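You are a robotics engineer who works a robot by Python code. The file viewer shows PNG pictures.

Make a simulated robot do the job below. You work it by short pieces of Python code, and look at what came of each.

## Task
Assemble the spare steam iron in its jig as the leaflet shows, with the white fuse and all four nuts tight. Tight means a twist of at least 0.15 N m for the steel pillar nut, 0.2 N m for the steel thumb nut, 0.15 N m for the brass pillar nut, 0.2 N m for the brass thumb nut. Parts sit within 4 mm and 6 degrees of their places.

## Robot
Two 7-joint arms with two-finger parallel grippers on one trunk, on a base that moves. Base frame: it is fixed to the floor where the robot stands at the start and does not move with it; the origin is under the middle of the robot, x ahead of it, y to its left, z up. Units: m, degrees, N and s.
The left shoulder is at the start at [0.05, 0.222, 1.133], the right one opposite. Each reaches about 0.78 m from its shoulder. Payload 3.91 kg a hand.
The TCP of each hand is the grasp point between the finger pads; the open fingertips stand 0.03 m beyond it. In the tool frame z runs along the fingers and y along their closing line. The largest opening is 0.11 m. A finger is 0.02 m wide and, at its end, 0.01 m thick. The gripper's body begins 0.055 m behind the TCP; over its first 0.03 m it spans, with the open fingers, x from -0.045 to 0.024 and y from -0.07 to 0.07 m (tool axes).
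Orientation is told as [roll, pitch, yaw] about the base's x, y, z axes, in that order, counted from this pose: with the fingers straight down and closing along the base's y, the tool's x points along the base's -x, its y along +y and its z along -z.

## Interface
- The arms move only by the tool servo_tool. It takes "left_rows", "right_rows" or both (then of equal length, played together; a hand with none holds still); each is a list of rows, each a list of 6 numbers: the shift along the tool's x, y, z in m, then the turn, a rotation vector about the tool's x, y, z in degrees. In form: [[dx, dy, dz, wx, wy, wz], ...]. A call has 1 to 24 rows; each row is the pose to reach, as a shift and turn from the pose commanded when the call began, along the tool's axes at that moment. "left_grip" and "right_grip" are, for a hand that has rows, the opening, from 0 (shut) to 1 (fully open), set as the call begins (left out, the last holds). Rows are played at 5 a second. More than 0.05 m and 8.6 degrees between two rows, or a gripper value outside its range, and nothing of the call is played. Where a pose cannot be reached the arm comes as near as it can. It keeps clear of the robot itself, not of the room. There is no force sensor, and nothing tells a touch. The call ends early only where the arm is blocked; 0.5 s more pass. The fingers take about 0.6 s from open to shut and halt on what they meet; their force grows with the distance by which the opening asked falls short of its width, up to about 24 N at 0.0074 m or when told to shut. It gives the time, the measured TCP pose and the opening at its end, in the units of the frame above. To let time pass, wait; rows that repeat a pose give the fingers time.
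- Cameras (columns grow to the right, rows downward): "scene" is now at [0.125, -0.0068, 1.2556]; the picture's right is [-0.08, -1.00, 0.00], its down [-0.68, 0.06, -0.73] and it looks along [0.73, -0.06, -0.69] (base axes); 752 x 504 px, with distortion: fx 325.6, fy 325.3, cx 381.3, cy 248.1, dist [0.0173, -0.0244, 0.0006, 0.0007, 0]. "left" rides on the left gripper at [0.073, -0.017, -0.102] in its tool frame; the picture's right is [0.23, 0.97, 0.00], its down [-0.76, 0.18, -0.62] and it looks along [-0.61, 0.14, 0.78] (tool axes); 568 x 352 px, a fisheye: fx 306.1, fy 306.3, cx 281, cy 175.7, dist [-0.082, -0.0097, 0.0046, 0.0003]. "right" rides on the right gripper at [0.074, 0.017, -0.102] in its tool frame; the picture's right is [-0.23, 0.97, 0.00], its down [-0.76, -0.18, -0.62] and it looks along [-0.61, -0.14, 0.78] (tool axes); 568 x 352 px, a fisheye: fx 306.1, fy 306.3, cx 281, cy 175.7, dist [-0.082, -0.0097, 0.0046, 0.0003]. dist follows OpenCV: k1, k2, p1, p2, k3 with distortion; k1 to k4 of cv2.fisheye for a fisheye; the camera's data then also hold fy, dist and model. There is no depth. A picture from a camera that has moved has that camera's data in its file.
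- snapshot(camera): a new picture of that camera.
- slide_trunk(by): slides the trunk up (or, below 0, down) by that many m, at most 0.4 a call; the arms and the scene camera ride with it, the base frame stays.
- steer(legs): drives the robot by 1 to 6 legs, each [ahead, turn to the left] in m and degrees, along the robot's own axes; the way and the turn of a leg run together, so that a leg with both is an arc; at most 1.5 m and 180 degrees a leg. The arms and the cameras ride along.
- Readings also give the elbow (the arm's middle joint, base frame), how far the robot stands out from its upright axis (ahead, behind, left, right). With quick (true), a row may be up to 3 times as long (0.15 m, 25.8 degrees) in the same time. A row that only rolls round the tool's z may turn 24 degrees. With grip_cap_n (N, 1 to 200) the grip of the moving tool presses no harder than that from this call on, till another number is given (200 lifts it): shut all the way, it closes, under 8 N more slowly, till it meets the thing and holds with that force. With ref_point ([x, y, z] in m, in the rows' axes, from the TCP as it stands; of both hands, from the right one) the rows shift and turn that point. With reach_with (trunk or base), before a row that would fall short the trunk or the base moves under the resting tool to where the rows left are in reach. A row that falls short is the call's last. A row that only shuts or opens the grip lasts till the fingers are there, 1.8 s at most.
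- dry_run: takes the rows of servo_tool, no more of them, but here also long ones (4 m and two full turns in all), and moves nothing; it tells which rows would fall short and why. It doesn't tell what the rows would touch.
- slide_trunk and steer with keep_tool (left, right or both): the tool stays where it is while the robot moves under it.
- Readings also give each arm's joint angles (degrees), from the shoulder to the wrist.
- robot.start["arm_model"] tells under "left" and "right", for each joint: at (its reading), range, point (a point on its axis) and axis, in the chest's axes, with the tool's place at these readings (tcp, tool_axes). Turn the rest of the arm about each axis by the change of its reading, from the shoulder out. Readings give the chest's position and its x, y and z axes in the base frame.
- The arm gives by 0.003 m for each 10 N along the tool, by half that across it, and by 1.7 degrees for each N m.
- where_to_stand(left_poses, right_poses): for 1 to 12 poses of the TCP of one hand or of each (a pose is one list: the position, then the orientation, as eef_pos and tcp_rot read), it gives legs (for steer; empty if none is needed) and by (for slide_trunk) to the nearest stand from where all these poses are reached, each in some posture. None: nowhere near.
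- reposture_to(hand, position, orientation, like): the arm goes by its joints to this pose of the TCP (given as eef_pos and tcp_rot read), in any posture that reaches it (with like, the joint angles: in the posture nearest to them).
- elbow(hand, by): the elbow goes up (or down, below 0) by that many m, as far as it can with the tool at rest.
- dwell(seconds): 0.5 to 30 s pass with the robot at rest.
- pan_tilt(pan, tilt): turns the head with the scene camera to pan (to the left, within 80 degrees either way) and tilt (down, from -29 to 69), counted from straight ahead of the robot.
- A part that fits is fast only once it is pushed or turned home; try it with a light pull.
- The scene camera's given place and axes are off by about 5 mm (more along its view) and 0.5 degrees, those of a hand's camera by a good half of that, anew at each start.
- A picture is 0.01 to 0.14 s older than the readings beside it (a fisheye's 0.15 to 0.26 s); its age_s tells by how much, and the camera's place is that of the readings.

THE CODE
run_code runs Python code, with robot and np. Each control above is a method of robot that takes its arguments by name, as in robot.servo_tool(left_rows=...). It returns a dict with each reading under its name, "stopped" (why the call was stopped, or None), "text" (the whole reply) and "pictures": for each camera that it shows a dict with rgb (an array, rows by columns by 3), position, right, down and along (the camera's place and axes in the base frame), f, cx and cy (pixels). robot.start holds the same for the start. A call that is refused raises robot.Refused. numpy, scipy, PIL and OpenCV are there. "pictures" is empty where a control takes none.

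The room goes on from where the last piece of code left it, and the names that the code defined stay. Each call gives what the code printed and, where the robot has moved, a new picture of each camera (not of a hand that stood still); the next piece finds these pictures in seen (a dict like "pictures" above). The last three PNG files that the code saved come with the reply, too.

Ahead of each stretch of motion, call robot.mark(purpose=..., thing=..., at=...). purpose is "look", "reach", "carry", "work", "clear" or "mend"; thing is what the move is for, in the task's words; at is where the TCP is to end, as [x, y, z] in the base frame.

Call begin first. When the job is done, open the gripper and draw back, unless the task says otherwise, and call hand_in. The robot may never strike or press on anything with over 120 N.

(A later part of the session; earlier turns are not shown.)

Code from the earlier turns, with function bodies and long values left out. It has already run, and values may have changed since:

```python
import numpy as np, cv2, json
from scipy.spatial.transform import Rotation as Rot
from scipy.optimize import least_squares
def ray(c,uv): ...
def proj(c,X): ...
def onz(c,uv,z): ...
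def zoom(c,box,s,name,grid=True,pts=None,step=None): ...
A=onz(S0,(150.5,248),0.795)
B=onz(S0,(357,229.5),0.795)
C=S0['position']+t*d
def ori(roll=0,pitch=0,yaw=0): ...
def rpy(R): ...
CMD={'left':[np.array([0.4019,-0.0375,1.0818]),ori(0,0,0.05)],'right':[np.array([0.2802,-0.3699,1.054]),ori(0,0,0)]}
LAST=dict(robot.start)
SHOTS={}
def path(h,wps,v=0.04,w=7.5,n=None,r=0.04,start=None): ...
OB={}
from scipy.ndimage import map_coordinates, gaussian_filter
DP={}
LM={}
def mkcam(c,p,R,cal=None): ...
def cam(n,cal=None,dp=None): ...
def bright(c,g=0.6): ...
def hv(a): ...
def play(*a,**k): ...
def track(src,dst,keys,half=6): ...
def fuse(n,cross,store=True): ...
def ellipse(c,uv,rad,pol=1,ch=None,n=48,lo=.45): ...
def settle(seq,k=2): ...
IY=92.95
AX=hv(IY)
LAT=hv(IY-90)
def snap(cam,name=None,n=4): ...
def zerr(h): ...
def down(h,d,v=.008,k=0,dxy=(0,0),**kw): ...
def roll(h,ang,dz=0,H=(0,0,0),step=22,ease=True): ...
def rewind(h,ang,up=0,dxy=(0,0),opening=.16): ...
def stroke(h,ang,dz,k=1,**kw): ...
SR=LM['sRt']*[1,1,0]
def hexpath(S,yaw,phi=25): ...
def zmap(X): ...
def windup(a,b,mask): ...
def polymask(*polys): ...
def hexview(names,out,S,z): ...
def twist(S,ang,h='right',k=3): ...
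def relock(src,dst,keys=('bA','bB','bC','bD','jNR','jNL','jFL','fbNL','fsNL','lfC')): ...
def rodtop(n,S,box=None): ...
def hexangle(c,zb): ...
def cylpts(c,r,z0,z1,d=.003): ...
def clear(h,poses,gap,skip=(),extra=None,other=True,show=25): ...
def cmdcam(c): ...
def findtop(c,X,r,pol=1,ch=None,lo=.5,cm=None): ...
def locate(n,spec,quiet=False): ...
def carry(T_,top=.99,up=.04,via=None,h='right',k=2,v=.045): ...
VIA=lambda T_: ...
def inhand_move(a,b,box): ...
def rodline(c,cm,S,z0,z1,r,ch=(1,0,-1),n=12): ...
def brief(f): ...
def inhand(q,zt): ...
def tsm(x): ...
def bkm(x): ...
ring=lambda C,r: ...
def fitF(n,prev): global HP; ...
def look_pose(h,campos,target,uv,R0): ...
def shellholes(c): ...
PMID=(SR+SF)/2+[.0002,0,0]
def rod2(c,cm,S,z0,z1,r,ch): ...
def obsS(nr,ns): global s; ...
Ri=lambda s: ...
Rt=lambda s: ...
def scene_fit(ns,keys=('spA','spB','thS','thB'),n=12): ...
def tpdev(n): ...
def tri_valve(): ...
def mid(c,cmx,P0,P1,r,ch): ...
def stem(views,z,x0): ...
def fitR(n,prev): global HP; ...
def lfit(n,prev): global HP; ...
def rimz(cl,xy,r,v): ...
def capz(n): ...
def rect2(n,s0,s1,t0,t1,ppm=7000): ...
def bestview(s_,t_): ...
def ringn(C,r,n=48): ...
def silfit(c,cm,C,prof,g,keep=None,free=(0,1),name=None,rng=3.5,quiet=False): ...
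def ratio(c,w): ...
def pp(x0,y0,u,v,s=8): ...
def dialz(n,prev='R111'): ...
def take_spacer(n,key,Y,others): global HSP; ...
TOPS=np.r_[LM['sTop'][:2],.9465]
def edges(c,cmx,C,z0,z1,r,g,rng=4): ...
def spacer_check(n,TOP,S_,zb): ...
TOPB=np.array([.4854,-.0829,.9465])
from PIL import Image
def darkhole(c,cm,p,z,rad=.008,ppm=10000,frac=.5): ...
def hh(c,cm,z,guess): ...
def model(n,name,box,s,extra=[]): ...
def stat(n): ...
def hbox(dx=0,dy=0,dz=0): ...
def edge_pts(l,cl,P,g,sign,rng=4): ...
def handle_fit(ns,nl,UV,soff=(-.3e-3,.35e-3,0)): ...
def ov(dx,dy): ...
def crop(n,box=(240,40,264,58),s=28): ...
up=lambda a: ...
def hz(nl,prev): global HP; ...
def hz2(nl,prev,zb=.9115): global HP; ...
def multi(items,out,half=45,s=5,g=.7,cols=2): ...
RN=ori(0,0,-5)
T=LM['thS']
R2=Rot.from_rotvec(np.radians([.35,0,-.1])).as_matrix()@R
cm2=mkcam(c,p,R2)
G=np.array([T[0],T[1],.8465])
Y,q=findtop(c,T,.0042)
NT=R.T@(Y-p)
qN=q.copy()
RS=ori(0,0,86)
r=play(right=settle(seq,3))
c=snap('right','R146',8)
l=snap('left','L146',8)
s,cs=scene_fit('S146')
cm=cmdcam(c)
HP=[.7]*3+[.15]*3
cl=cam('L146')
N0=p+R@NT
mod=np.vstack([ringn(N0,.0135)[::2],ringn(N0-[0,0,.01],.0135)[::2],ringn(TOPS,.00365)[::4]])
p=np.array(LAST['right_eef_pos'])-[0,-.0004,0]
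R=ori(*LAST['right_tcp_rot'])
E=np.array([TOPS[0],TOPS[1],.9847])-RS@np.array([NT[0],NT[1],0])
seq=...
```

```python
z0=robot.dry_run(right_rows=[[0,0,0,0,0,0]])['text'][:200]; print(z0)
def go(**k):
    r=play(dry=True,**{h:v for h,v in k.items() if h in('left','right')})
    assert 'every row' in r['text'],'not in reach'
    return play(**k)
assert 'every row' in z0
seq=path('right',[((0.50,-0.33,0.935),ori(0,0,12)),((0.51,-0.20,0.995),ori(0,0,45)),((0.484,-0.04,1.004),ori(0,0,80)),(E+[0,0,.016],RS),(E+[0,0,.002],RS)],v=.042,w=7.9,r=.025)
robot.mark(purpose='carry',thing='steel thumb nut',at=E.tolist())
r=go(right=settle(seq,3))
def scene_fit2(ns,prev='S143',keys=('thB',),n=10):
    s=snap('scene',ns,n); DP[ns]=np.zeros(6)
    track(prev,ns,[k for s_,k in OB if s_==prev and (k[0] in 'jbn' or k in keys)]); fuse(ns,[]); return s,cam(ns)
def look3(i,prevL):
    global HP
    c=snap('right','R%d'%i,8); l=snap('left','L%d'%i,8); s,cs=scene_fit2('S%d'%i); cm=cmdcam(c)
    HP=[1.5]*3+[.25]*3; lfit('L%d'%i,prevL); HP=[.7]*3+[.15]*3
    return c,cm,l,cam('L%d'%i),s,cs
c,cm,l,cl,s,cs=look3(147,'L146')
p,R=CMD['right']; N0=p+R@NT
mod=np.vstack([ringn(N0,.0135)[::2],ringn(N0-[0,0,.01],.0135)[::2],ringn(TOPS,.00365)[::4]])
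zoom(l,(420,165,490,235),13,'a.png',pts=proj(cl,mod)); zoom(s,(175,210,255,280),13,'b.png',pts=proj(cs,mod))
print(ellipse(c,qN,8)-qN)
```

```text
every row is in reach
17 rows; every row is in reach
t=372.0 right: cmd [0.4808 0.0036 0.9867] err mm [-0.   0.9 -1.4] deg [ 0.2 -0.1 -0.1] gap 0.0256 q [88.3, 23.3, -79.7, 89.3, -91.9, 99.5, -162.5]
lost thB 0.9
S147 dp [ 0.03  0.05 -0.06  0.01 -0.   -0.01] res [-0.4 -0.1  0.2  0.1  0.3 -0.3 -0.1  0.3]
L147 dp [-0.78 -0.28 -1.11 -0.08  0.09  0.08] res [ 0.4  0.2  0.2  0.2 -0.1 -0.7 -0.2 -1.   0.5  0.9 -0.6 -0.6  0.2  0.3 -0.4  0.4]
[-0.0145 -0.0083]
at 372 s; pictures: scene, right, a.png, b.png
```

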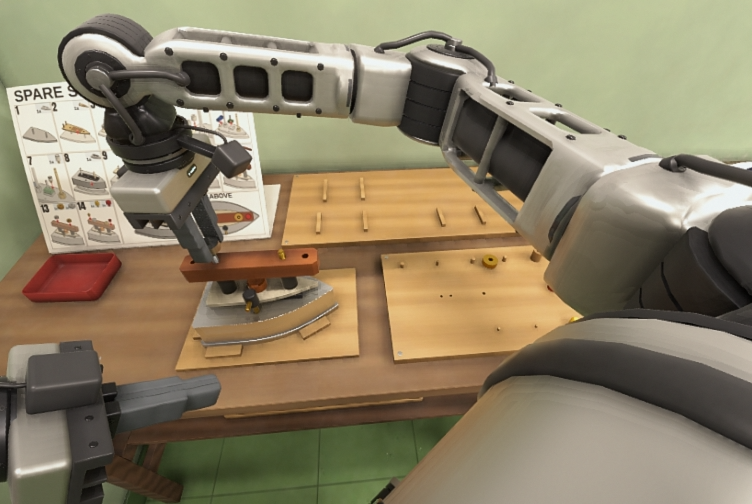

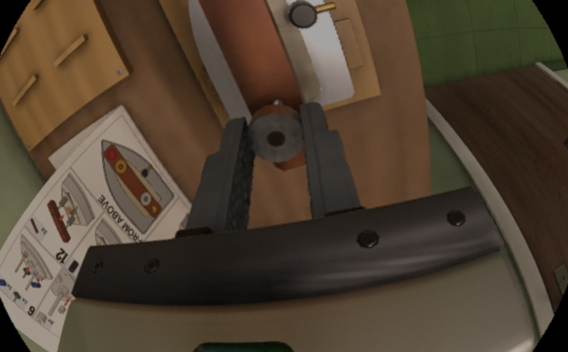

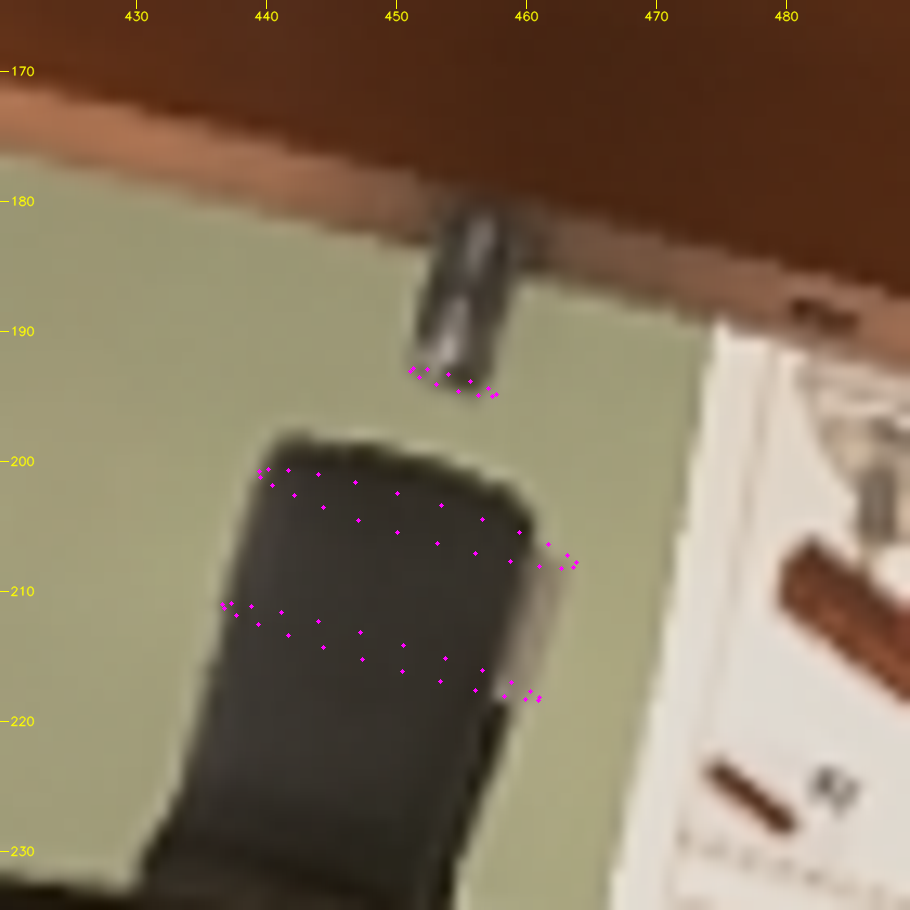

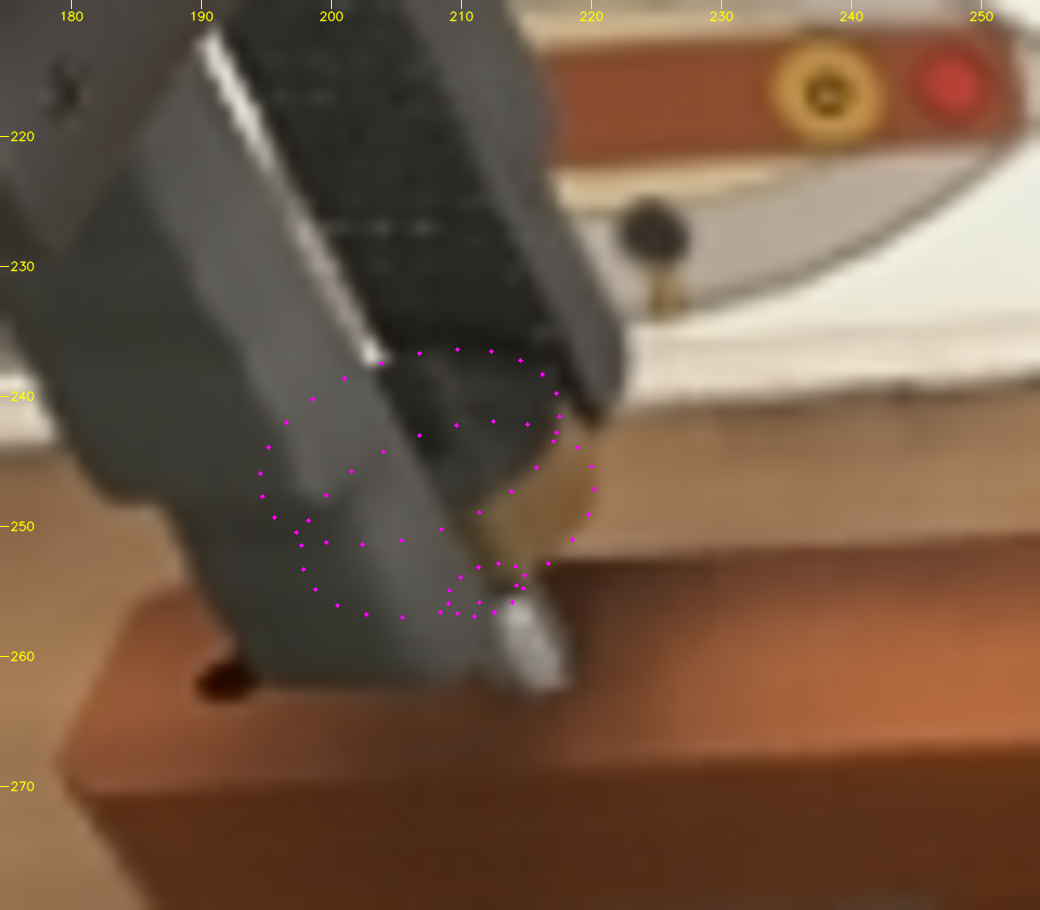

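```python
zoom(bright(c,.6),(235,80,320,180),10,'a.png',pts=proj(cm,np.vstack([ringn(np.r_[TOPS[:2],.935],.00365)[::3],ringn(N0,.0135)[::2],ringn(N0,.0041)[::4]])))
g=l['f32'][...,1]
print('rod L',edges(l,cl,TOPS,.940,.945,.0036,g,rng=2.5))
sd=np.cross([0,0,1],N0-cl['position']); sd/=np.linalg.norm(sd); print(sd)
P=np.array([N0+sd*.0135-[0,0,z] for z in np.linspace(.002,.008,6)]); E_,nn=edge_pts(l,cl,P,g,1,rng=2); k=((proj(cl,P+sd*.001)-proj(cl,P))@nn).mean(); print('nut edge L',np.round((E_-proj(cl,P))@nn/k,2))
gg=l['f32'][...,1]/l['f32'].sum(2); E_,nn=edge_pts(l,cl,P,gg,1,rng=2);print('nut edge L chroma',np.round((E_-proj(cl,P))@nn/k,2))
# finger silhouette, both sides
for sx,sy in ((1,1),(-1,1),(1,-1),(-1,-1)):
    for yy in (.0128,.0228):
        P=np.array([p+R@[sx*.01,sy*yy,z] for z in np.linspace(.018,.026,5)]); print(sx,sy,yy,np.round(proj(cl,P[2]),1))
zoom(l,(425,175,475,225),18,'b.png')
print(np.round(l['f32'][208,432:468,1]).astype(int)); print(np.round(l['f32'][212,432:468,1]).astype(int))
print('rod S',[edges(s,cs,TOPS,.936,.941,.0036,g_,rng=2) for g_ in (s['f32'][...,2]/s['f32'].sum(2),)])
s3=SHOTS['S143']; print('rod S143',[edges(s3,cam('S143'),T_,.938,.945,.0036,s3['f32'][...,2]/s3['f32'].sum(2) if T_ is TOPS else s3['f32'][...,1]/s3['f32'].sum(2),rng=2) for T_ in (TOPS,TOPB)])
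```

```text
rod L (np.float64(-0.6401891138351858), np.float64(6.973485019544317), array([0.1534, 0.9882]))
[ 0.1534  0.9882 -0.    ]
nut edge L [-0.6  -0.52 -0.48 -0.47 -0.46 -0.51]
code235:6: RuntimeWarning: invalid value encountered in divide
  gg=l['f32'][...,1]/l['f32'].sum(2); E_,nn=edge_pts(l,cl,P,gg,1,rng=2);print('nut edge L chroma',np.round((E_-proj(cl,P))@nn/k,2))
nut edge L chroma [nan nan nan nan nan nan]
1 1 0.0128 [439.  208.4]
1 1 0.0228 [438.  207.2]
-1 1 0.0128 [457.9 213.8]
-1 1 0.0228 [457.7 212.8]
1 -1 0.0128 [441.2 211.2]
1 -1 0.0228 [442.  212.1]
-1 -1 0.0128 [458.6 216.1]
-1 -1 0.0228 [458.8 217. ]
[163 162 163 164 167 139  79  64  62  57  56  54  53  52  51  51  50  49  50  50  50  50  49  50  49  50  49  51  85 111 130 146 164 162 163 163]
[160 160 161 165 159  92  57  58  56  55  54  53  52  51  52  50  50  50  50  50  49  50  48  48  49  49  51  80 109 132 142 166 166 165 165 164]
rod S [(np.float64(-0.555888344340423), np.float64(8.668551081340706), array([-0.5642,  0.8257]))]
rod S143 [(np.float64(-0.6231874138861573), np.float64(7.426054769172815), array([-0.5644,  0.8255])), (np.float64(-0.561067487977499), np.float64(7.705550338231735), array([-0.3631,  0.9318]))]
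at 372 s; pictures: a.png, b.png
```

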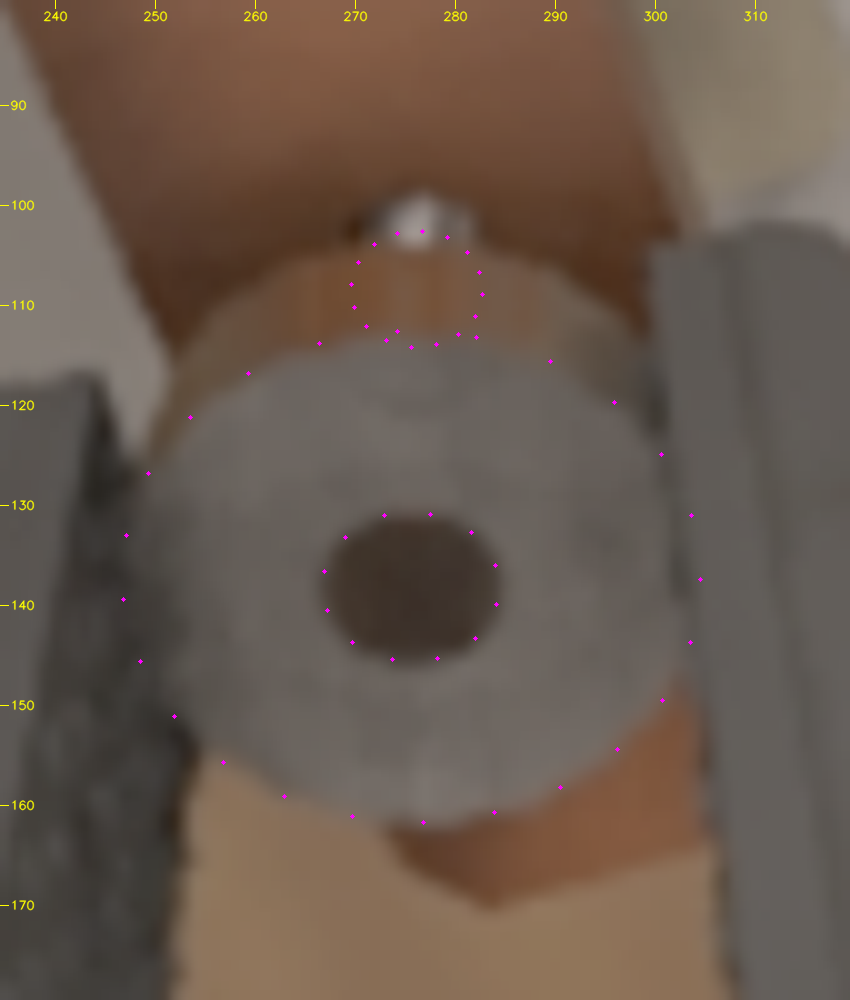

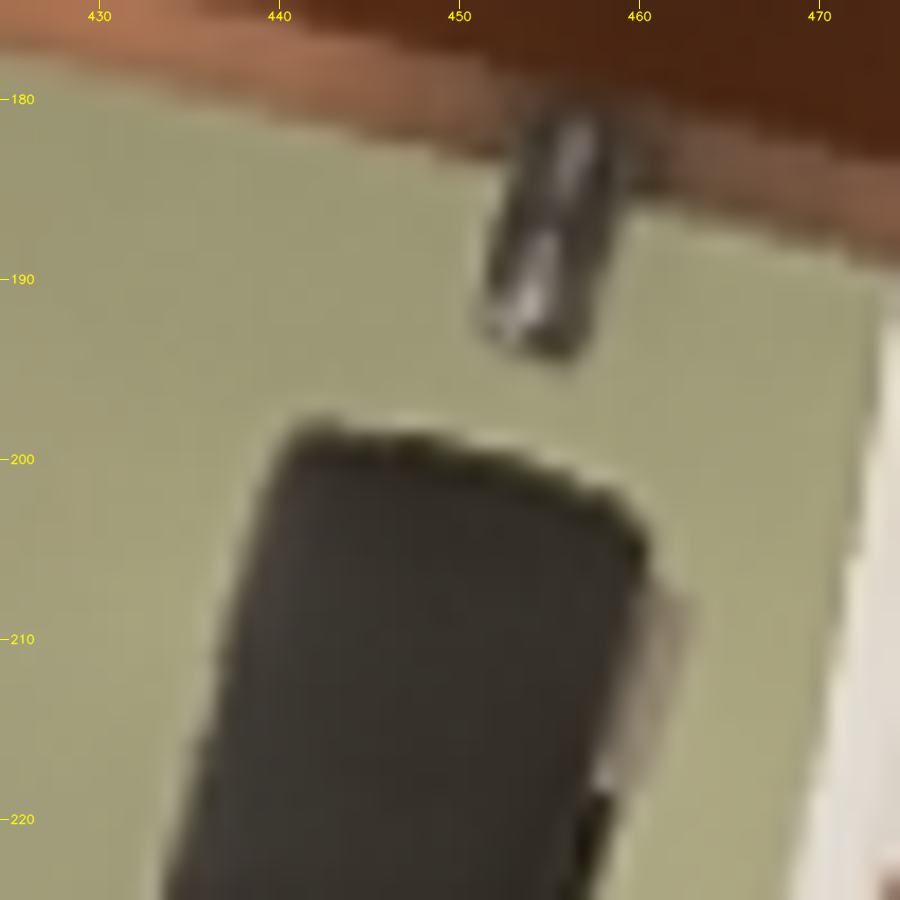

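```python
z_base=zerr('right')
r=down('right',.0115,v=.004,k=2)
print('zerr',zerr('right'),z_base)
c,cm,l,cl,s,cs=look3(148,'L147'); print(ellipse(c,qN,8)-qN)
p,R=CMD['right']; N0=p+R@NT
mod=np.vstack([ringn(N0,.0135)[::2],ringn(N0-[0,0,.01],.0135)[::2],ringn(TOPS,.00365)[::4]])
zoom(l,(425,165,480,220),16,'a.png',pts=proj(cl,mod))
zoom(bright(c,.6),(235,80,320,180),8,'b.png')
```

```text
t=373.3 right: cmd [0.4808 0.0036 0.9752] err mm [1.6 1.1 0.6] deg [ 0.1 -0.1 -0.2] gap 0.025 q [87.1, 23.6, -80.4, 89.8, -92.8, 98.4, -162.4]
zerr 0.5999999999999339 -1.4000000000000679
lost thB 0.91
S148 dp [ 0.03  0.05 -0.04  0.01 -0.01 -0.01] res [-0.5 -0.   0.1  0.1  0.4 -0.3 -0.1  0.2]
L148 dp [-0.75 -0.32 -1.14 -0.08  0.09  0.09] res [ 0.4  0.2  0.2  0.2 -0.1 -0.7 -0.3 -1.   0.7  0.9 -0.6 -0.6  0.1  0.3 -0.4  0.4]
[0.2864 0.6662]
at 373 s; pictures: scene, right, a.png, b.png
```

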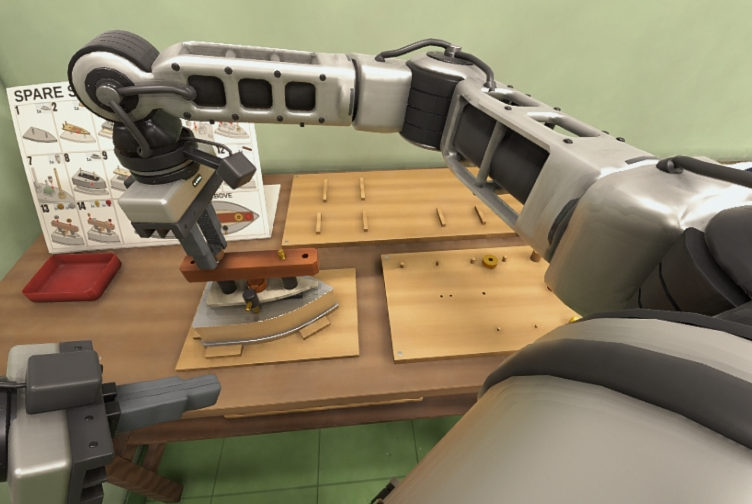

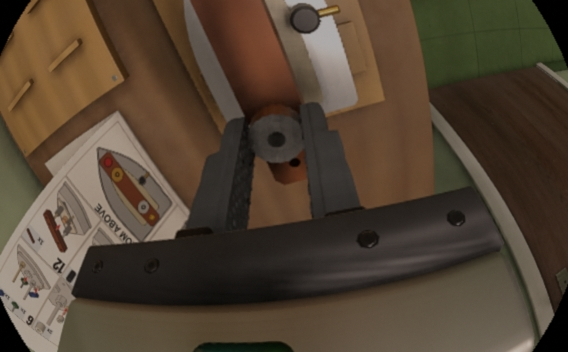

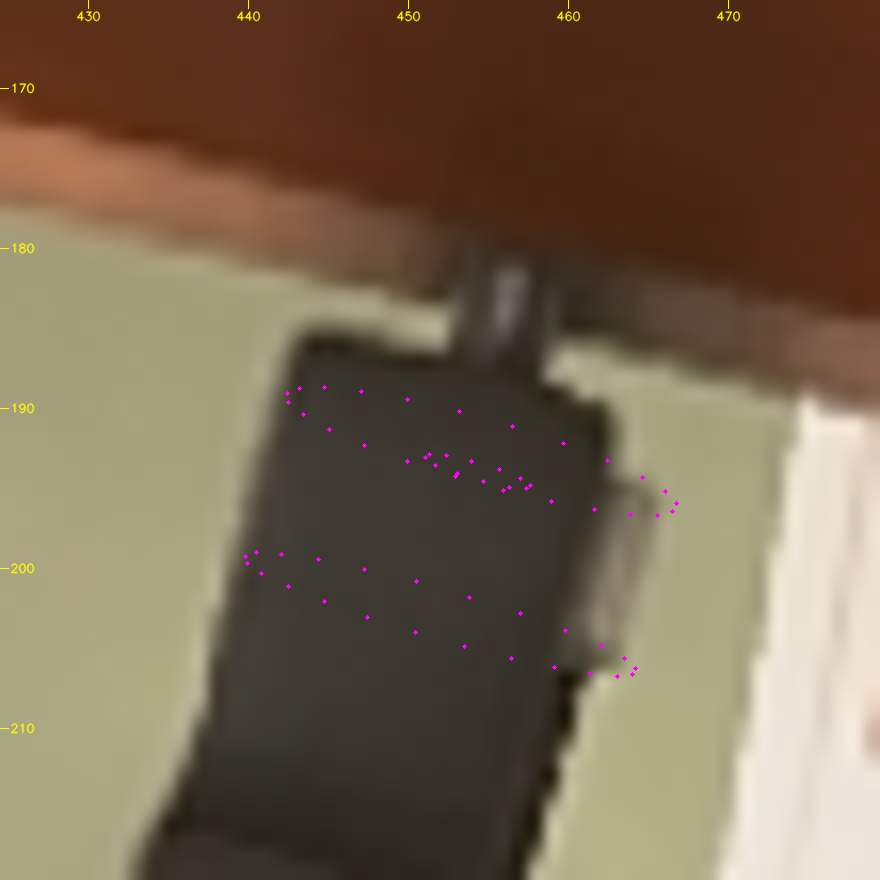

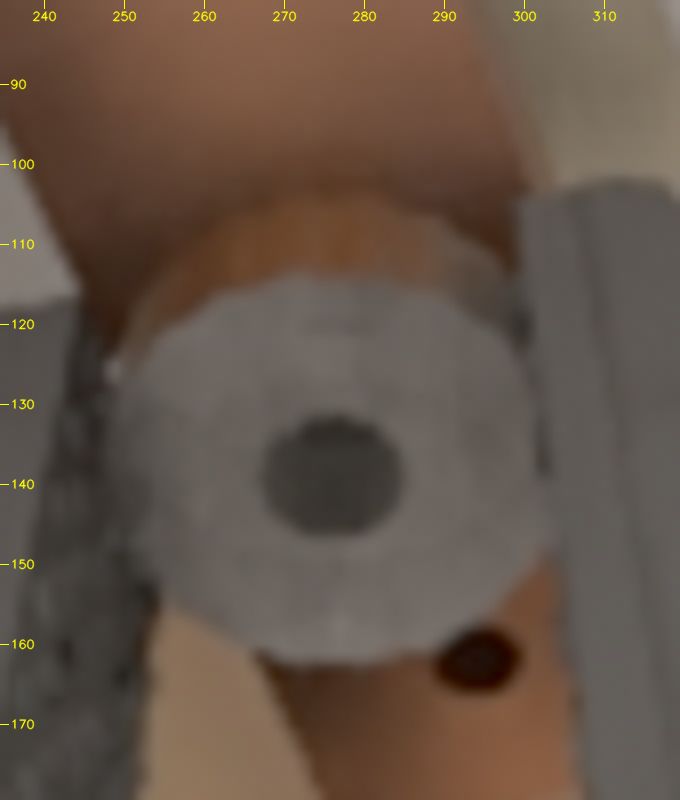

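```python
robot.mark(purpose='work',thing='steel thumb nut',at=[TOPS[0],TOPS[1],.970])
p,R=CMD['right']
seq=settle(roll('right',322,.0019,step=23),2)
r=go(right=seq)
c,cm,l,cl,s,cs=look3(149,'L148'); print(ellipse(c,qN,8)-qN, zerr('right'))
p,R=CMD['right']; N0=p+R@NT
mod=np.vstack([ringn(N0,.0135)[::2],ringn(N0-[0,0,.01],.0135)[::2],ringn(TOPS,.00365)[::4]])
zoom(l,(425,165,480,220),16,'a.png',pts=proj(cl,mod))
zoom(bright(c,.6),(235,80,320,180),8,'b.png')
```

```text
17 rows; every row is in reach
t=376.8 right: cmd [0.4808 0.0036 0.9733] err mm [-1.4  1.  -1.1] deg [ 0.4  0.1 -0. ] gap 0.0244 q [84.2, 23.3, -77.2, 89.8, -95.3, 100.2, 159.1]
lost thB 0.91
S149 dp [ 0.03  0.03 -0.02  0.   -0.01 -0.  ] res [-0.3 -0.   0.1  0.1  0.3 -0.3 -0.1  0.2]
L149 dp [-0.76 -0.2  -1.28 -0.11  0.11  0.12] res [ 0.3  0.   0.3  0.3 -0.2 -0.8 -0.1 -0.8  0.8  1.1 -0.6 -0.7  0.3  0.4 -0.6  0.3]
[-0.2475 -0.7819] -1.100000000000101
at 377 s; pictures: scene, right, a.png, b.png
```

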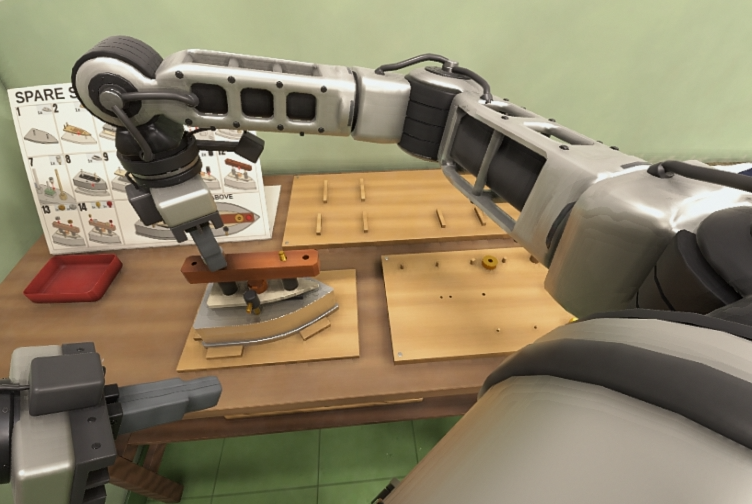

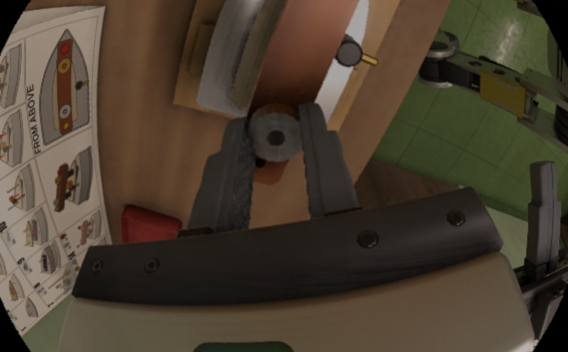

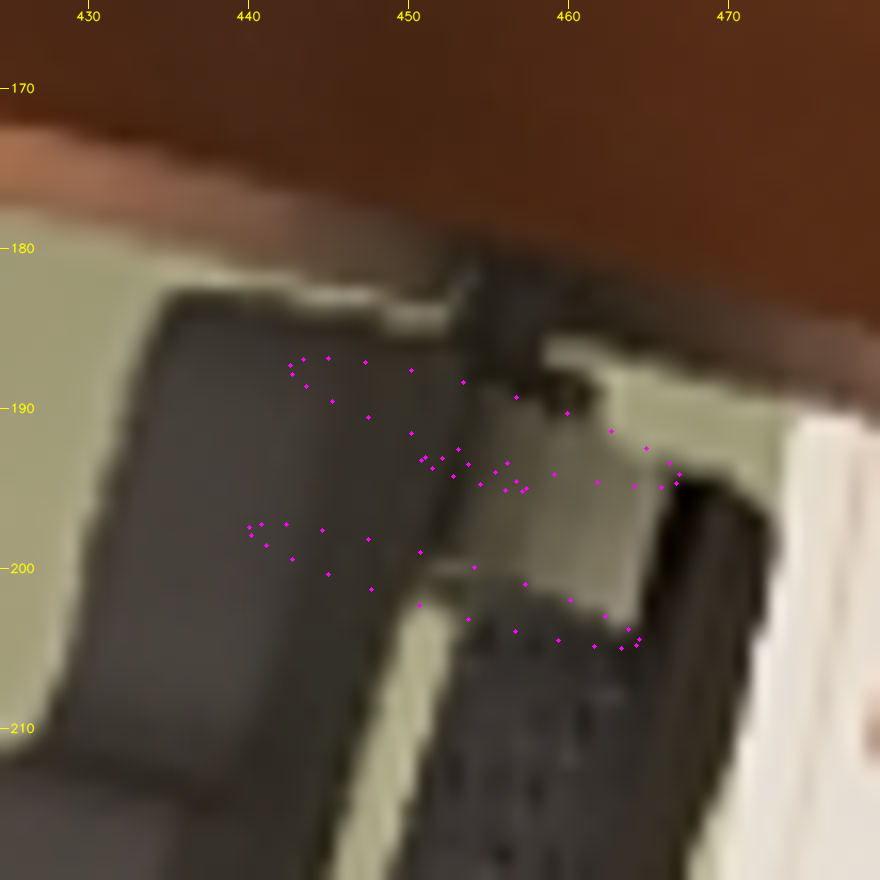

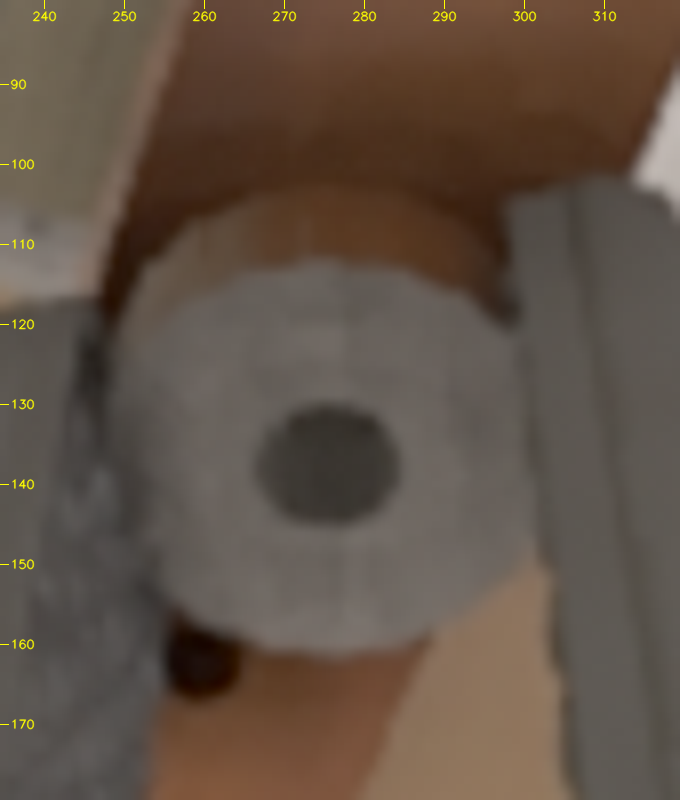

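```python
def cycle(ang,dz,up=0,dxy=(0,0),back=322,opening=.32,k=2):
    rewind('right',back,up=up,dxy=dxy,opening=opening)
    return stroke('right',ang,dz,k=k)
r=cycle(322,.00112,up=.0008,dxy=(0,-.0004),k=0)
r=cycle(322,.00112,k=3)
c,cm,l,cl,s,cs=look3(150,'L149'); print(ellipse(c,qN,8)-qN, zerr('right'))
def duo(names,box,s_,out,g=.75):
    ims=[]
    for n in names:
        zoom(bright(SHOTS[n],g),box,s_,'t.png'); ims.append(np.array(Image.open('t.png')))
    Image.fromarray(np.hstack(ims)).save(out)
duo(['L149','L150'],(440,172,475,212),18,'a.png')
```

```text
t=380.7 right: cmd [0.4808 0.0032 0.9741] err mm [ 0.9  1.5 -1. ] deg [0.  0.3 0.2] gap 0.0352 q [87.7, 23.8, -81.7, 89.5, -91.8, 97.2, -163.0]
t=384.5 right: cmd [0.4808 0.0032 0.973 ] err mm [-1.   0.7 -0.7] deg [ 0.2 -0.1 -0.1] gap 0.0243 q [86.7, 23.7, -79.0, 89.9, -93.2, 99.3, 159.5]
t=388.4 right: cmd [0.4808 0.0032 0.973 ] err mm [-1.1  0.6 -0.3] deg [0.  0.2 0.3] gap 0.0353 q [88.6, 23.7, -81.5, 89.5, -91.3, 97.9, -162.9]
t=392.5 right: cmd [0.4808 0.0032 0.9719] err mm [0.3 1.1 0.4] deg [ 0.2  0.  -0.1] gap 0.0241 q [84.5, 23.4, -77.3, 90.0, -95.2, 100.2, 159.3]
lost thB 0.9
S150 dp [ 0.01  0.05 -0.03  0.01 -0.    0.  ] res [-0.4 -0.2  0.1  0.2  0.4 -0.4 -0.1  0.4]
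L150 dp [-0.82 -0.29 -1.26 -0.07  0.08  0.11] res [ 0.3  0.1  0.3  0.2 -0.2 -0.7 -0.1 -1.   0.8  1.1 -0.7 -0.6  0.3  0.3 -0.6  0.4]
[0.3737 0.221 ] 0.43999999999999595
at 393 s; pictures: scene, t.png, a.png
```

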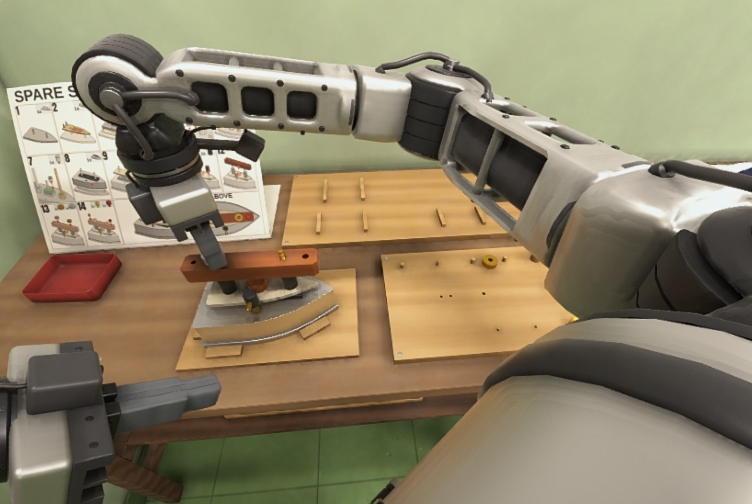

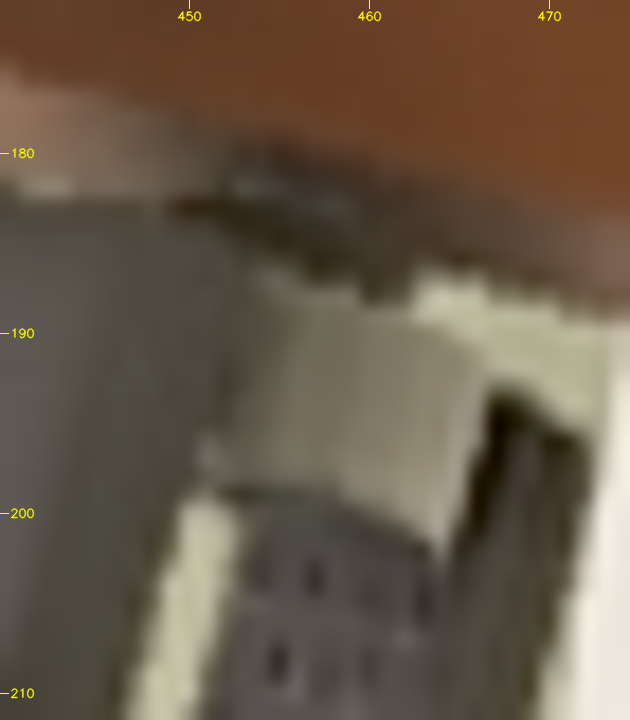

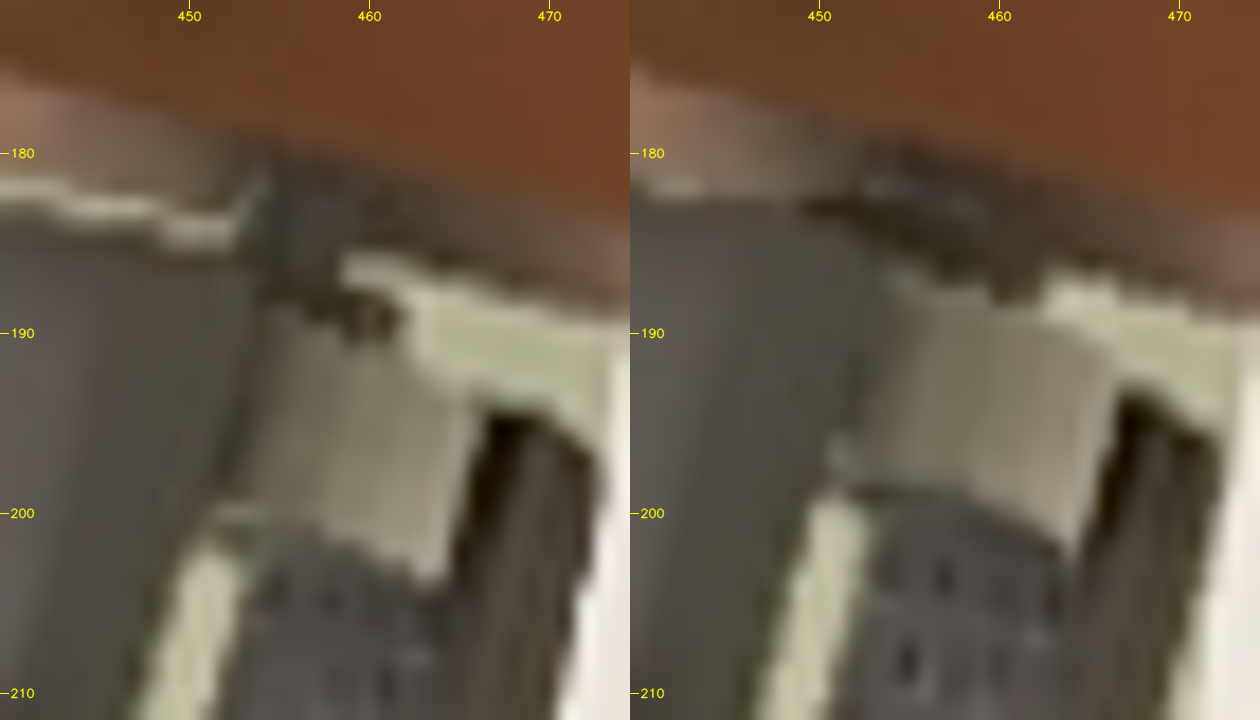

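```python
def nutz(nl,T,angs,z0):
    l=SHOTS[nl]; cl=cam(nl); a0=np.degrees(np.arctan2(*(cl['position']-T)[[1,0]])); out=[]
    for z in (z0,z0-.010):
        P=np.array([np.r_[T[:2],z]+hv(a0+a)*.0135 for a in angs]); U=proj(cl,P); t=proj(cl,P+[0,0,.001])-U; zs=[]
        for u,tt in zip(U,t):
            o=np.arange(-3,3,.05); v=map_coordinates(l['f32'][...,1],[u[1]+o*tt[1],u[0]+o*tt[0]],order=3); d=np.abs(np.gradient(v)); d=np.clip(d-.5*d.max(),0,None); zs.append(z+(o*d).sum()/d.sum()*1e-3)
        out.append(np.round(zs,4))
    print(nl,'top',out[0],'disc bottom',out[1])
nutz('L149',TOPS,[-20,-30,-40,-50],.9535); nutz('L150',TOPS,[-20,-30,-40,-50],.9515)
print(ellipse(SHOTS['R150'],qN,8), SHOTS['R150']['tcp'][0])
zoom(bright(SHOTS['R150'],.6),(235,80,320,180),8,'b.png')
hz2('L150','L149')
```

```text
L149 top [0.9532 0.9534 0.9537 0.9535] disc bottom [0.9409 0.9411 0.9438 0.944 ]
L150 top [0.9511 0.9516 0.9517 0.9519] disc bottom [0.9418 0.9403 0.9393 0.939 ]
[276.147  138.7222] [0.4808 0.0032 0.9719]
L150 dp [-0.82 -0.29 -1.26 -0.07  0.08  0.11] res [ 0.3  0.1  0.3  0.2 -0.2 -0.7 -0.1 -1.   0.8  1.1 -0.7 -0.6  0.3  0.3 -0.6  0.4]
bottom/top z front,mid,rear [0.911, 0.9349, 0.9112, 0.9352, 0.9116, 0.9357]
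at 393 s; pictures: b.png
```

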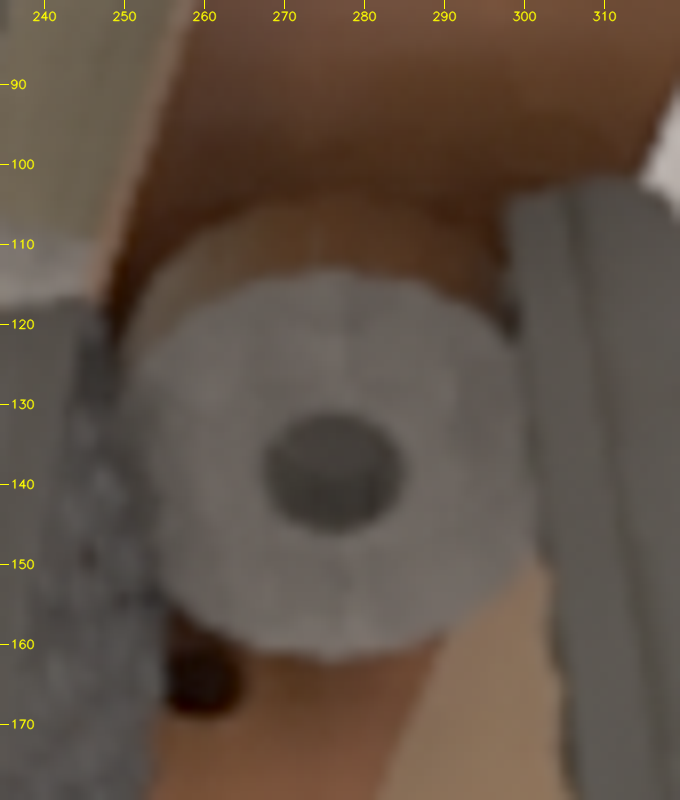

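```python
r=cycle(322,.00112,k=0)
r=cycle(200,.0007,k=3)
c,cm,l,cl,s,cs=look3(151,'L150'); print(ellipse(c,qN,8)-qN, zerr('right'))
duo(['L150','L151'],(440,172,475,212),18,'a.png')
nutz('L151',TOPS,[50,40,30,20,10,0,-10,-20,-30,-40,-50],.9497)
```

```text
t=396.4 right: cmd [0.4808 0.0032 0.9719] err mm [-0.2  0.9  0.2] deg [0.  0.  0.3] gap 0.0352 q [87.9, 23.9, -82.0, 90.0, -92.0, 97.1, -162.8]
t=400.4 right: cmd [0.4808 0.0032 0.9707] err mm [-0.4  0.1 -0.5] deg [ 0.2 -0.1 -0.1] gap 0.0242 q [83.6, 23.3, -77.0, 89.9, -96.0, 100.3, 159.3]
t=404.2 right: cmd [0.4808 0.0032 0.9707] err mm [-0.3  0.1 -1.4] deg [0.  0.2 0.3] gap 0.0354 q [87.5, 23.9, -82.4, 89.7, -92.2, 96.5, -163.0]
t=407.4 right: cmd [0.4808 0.0032 0.97  ] err mm [0.7 1.6 0.2] deg [ 0.2  0.  -0.5] gap 0.0244 q [85.0, 23.5, -78.9, 89.9, -94.8, 98.8, 37.7]
lost thB 0.9
S151 dp [ 0.02  0.02 -0.02  0.01 -0.01 -0.01] res [-0.3 -0.2  0.   0.2  0.6 -0.6 -0.3  0.5]
lost jFL 0.89
L151 dp [-1.29 -0.45 -1.29 -0.01 -0.    0.18] res [ 0.3  0.1  0.1  0.1 -0.1 -0.9  0.9  0.8 -0.4 -0.9 -0.   0.1 -0.7  0.5]
[ 0.3973 -0.5258] 0.15999999999993797
L151 top [0.9501 0.9505 0.9497 0.9507 0.9495 0.9508 0.9487 0.949  0.9507 0.9506 0.9523] disc bottom [0.9395 0.9398 0.9401 0.9387 0.9384 0.9386 0.9384 0.9386 0.9379 0.9377 0.9386]
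at 407 s; pictures: scene, right, t.png, a.png
```

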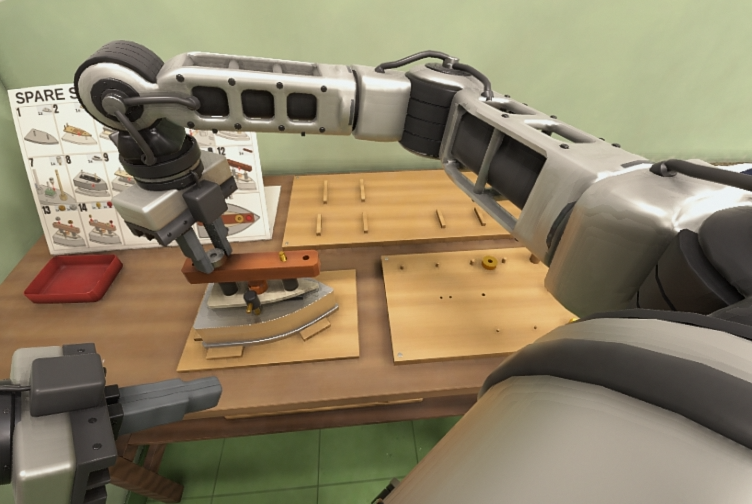

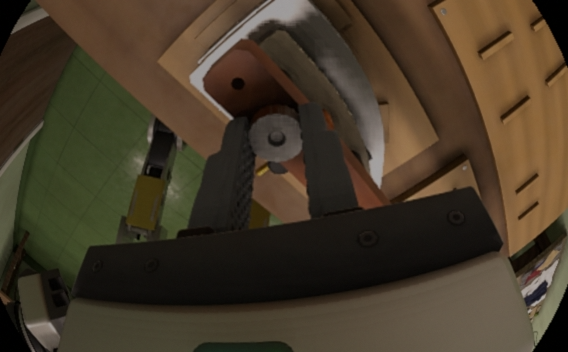

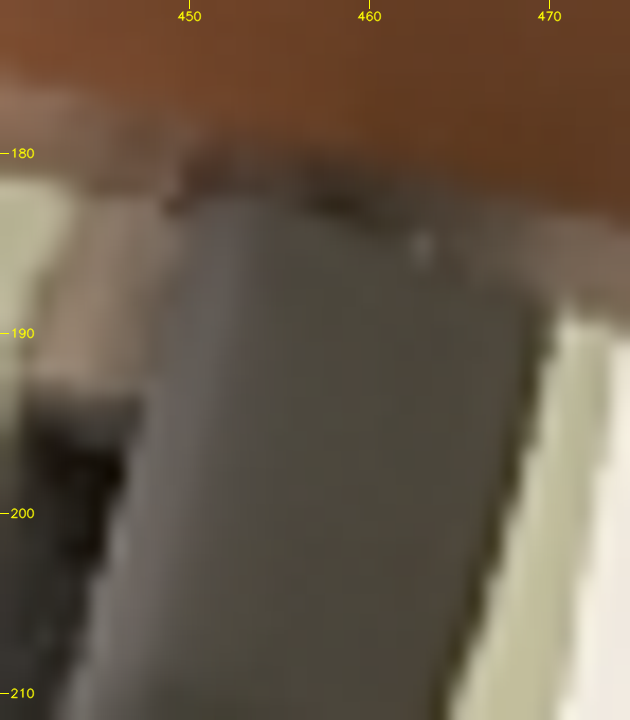

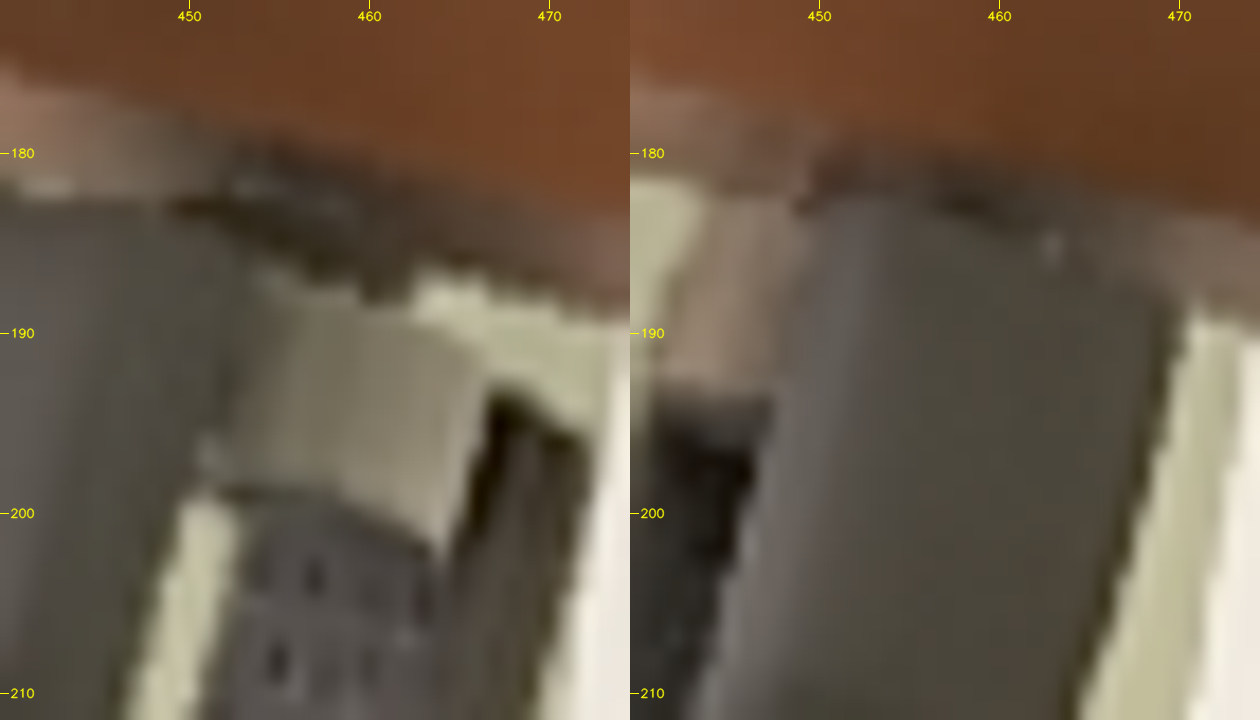

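```python
MT=polymask([(180,240),(200,150),(225,108),(250,98),(300,95),(328,98),(345,130),(365,215)])
def more(ang,i,ref,pitch=.00125,step=12):
    r=play(right=settle(roll('right',ang,pitch*ang/360,step=step,ease=False),3))
    c=snap('right','R%d'%i,8); x=windup(SHOTS[ref],c,MT); print('nut in hand',np.round(ellipse(c,qN,8)-qN,2)); return x
x=more(40,152,'R151',step=14)
```

```text
t=408.7 right: cmd [0.4808 0.0032 0.9699] err mm [1.  1.3 0.2] deg [ 0.2 -0.  -0.3] gap 0.0244 q [84.2, 23.4, -77.8, 89.9, -95.5, 99.6, 77.4]
shift mm [ 4.4   2.25 -2.04] turn deg [-1.172  1.581  0.347] about tool z 0.347 | 0.20 N m 4720 rms 13.40
nut in hand [ 0.35 -0.16]
at 409 s; pictures: scene, right
```

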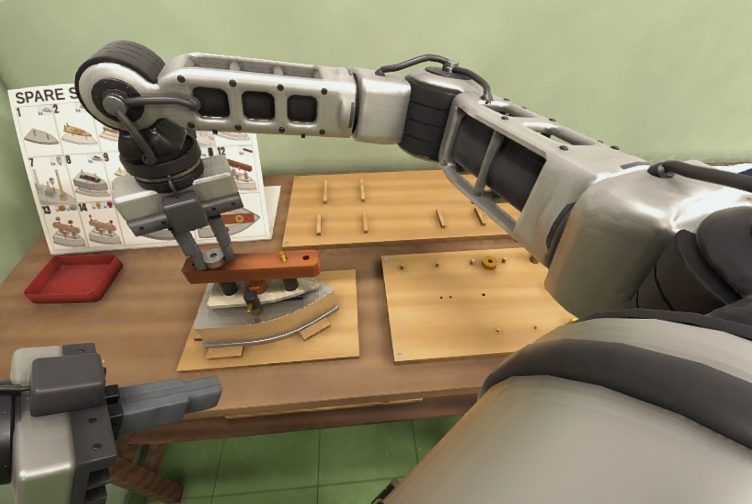

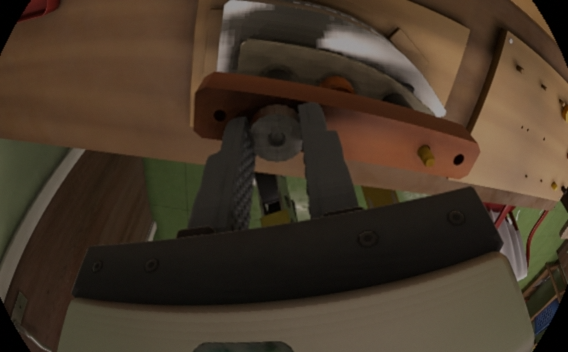

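```python
from scipy.ndimage import spline_filter
def depth_pts(ca,UV):
    d=ray(ca,UV); o=ca['position']; X=np.full((len(UV),3),np.nan); T=np.full(len(UV),np.inf)
    def hit(t,ok):
        m=ok&(t>0)&(t<T); T[m]=t[m]; X[m]=o+d[m]*t[m,None]
    with np.errstate(all='ignore'):
        t=(.935-o[2])/d[:,2]; P=o+d*t[:,None]-PMID; hit(t,(np.abs(P@hv(IY))<.087)&(np.abs(P@hv(IY+90))<.0135))
        nl=np.cross(B-A,C-A); t=((A-o)@nl)/(d@nl); P=o+d*t[:,None]-A; s_=P@(B-A)/((B-A)@(B-A)); t_=P@(C-A)/((C-A)@(C-A)); hit(t,(s_>.01)&(s_<.99)&(t_>.03)&(t_<.99))
        blocked=np.zeros(len(UV),bool)
        for z in np.arange(.81,.95,.01):
            P=o+d*((z-o[2])/d[:,2])[:,None]; e=P-SR
            blocked|=((np.abs(e@LAT)<.072)&(e@AX<.072)&(e@AX>-.17)) if z<.865 else ((np.abs((P-PMID)@hv(IY))<.093)&(np.abs((P-PMID)@hv(IY+90))<(.045 if z<.905 else .019)))
        P=o+d*((.805-o[2])/d[:,2])[:,None]; t=(zmap(P)-o[2])/d[:,2]
        hit(t,~blocked&((P-LM['jNR'])@LAT>-.056)&(P[:,0]<.9)&(P[:,1]>-.6)&(P[:,1]<.42))
    return X
def windup2(a,b,mask=None,maskb=None,quiet=False):
    mask=MT if mask is None else mask; maskb=mask if maskb is None else maskb
    A_=gaussian_filter(np.sqrt(a['f32'].mean(2).clip(1)),.9);B_=gaussian_filter(np.sqrt(b['f32'].mean(2).clip(1)),.9)
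    gy,gx=np.gradient(A_);g=np.hypot(gx,gy)*mask
    ca=mkcam(a,*a['tcp']); pb,Rb=b['tcp']
    vv,uu=np.where(g>np.percentile(g[mask>0],70)); UV=np.c_[uu,vv]; X=depth_pts(ca,UV); ok=np.isfinite(X[:,0]); X=X[ok];UV=UV[ok]
    q=np.round(proj(mkcam(a,pb,Rb),X)).astype(int); ok=(q[:,0]>5)&(q[:,0]<562)&(q[:,1]>5)&(q[:,1]<346); ok[ok]=cv2.erode(maskb,np.ones((7,7)))[q[ok,1],q[ok,0]]>0; X=X[ok];UV=UV[ok]
    Ah=A_-gaussian_filter(A_,4);Bh=spline_filter(B_-gaussian_filter(B_,4)); ia=Ah[UV[:,1],UV[:,0]]
    def f(x):
        q=proj(mkcam(a,pb+x[:3]*1e-3,Rot.from_rotvec(np.radians(x[3:6])).as_matrix()@Rb),X)
        return map_coordinates(Bh,[q[:,1],q[:,0]],order=3,prefilter=False,mode='nearest')*(1+x[6])-ia
    x0=min(([0,0,0,0,0,w,0] for w in np.arange(-1.5,1.6,.3)),key=lambda x:np.abs(f(np.array(x,float))).sum())
    s=least_squares(f,x0,loss='soft_l1',f_scale=.04,jac=lambda x:np.array([(f(x+e)-f(x-e))/.02 for e in np.eye(7)*.01]).T); x=s.x
    if not quiet: print('shift mm',np.round(x[:3],2),'turn deg',np.round(x[3:6],3),'| %.2f N m'%(x[5]/1.7),len(X),'rel rms %.2f'%(np.sqrt(np.mean(s.fun**2))/ia.std()))
    return x
windup2(SHOTS['R149'],SHOTS['R150']); windup2(SHOTS['R147'],SHOTS['R148']); windup2(SHOTS['R151'],SHOTS['R152'])
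r=play(right=settle(roll('right',41,.00014,step=14,ease=False),2))
if LAST['right_tcp_rot'][2]-rpy(CMD['right'][1])[2]<.15:
    r=play(right=settle(roll('right',41,.00014,step=14,ease=False),3))
c=snap('right','R153',8); windup2(SHOTS['R150'],c); print('nut in hand',np.round(ellipse(c,qN,8)-qN,2))
```

```text
shift mm [ 0.6  -0.63  0.6 ] turn deg [-0.01  -0.209 -0.668] | -0.39 N m 14868 rel rms 0.12
shift mm [ 0.41 -0.97 -1.3 ] turn deg [-0.073  0.123 -0.08 ] | -0.05 N m 14760 rel rms 0.15
shift mm [ 1.54  2.57 -1.17] turn deg [-0.898  0.678  0.444] | 0.26 N m 2765 rel rms 0.63
t=409.8 right: cmd [0.4808 0.0032 0.9698] err mm [ 0.8  0.5 -0.1] deg [ 0.3  0.  -0.4] gap 0.0244 q [85.9, 23.8, -79.5, 89.9, -93.9, 98.5, 118.6]
t=411.1 right: cmd [0.4808 0.0032 0.9696] err mm [ 0.5  0.3 -0. ] deg [-0.1 -0.2 -0.1] gap 0.0244 q [85.3, 23.4, -78.8, 89.8, -94.5, 99.4, 159.5]
shift mm [ 0.06  0.17 -0.05] turn deg [-0.258 -0.083 -0.155] | -0.09 N m 14673 rel rms 0.10
nut in hand [ 0.41 -0.19]
at 411 s; pictures: scene, right
```

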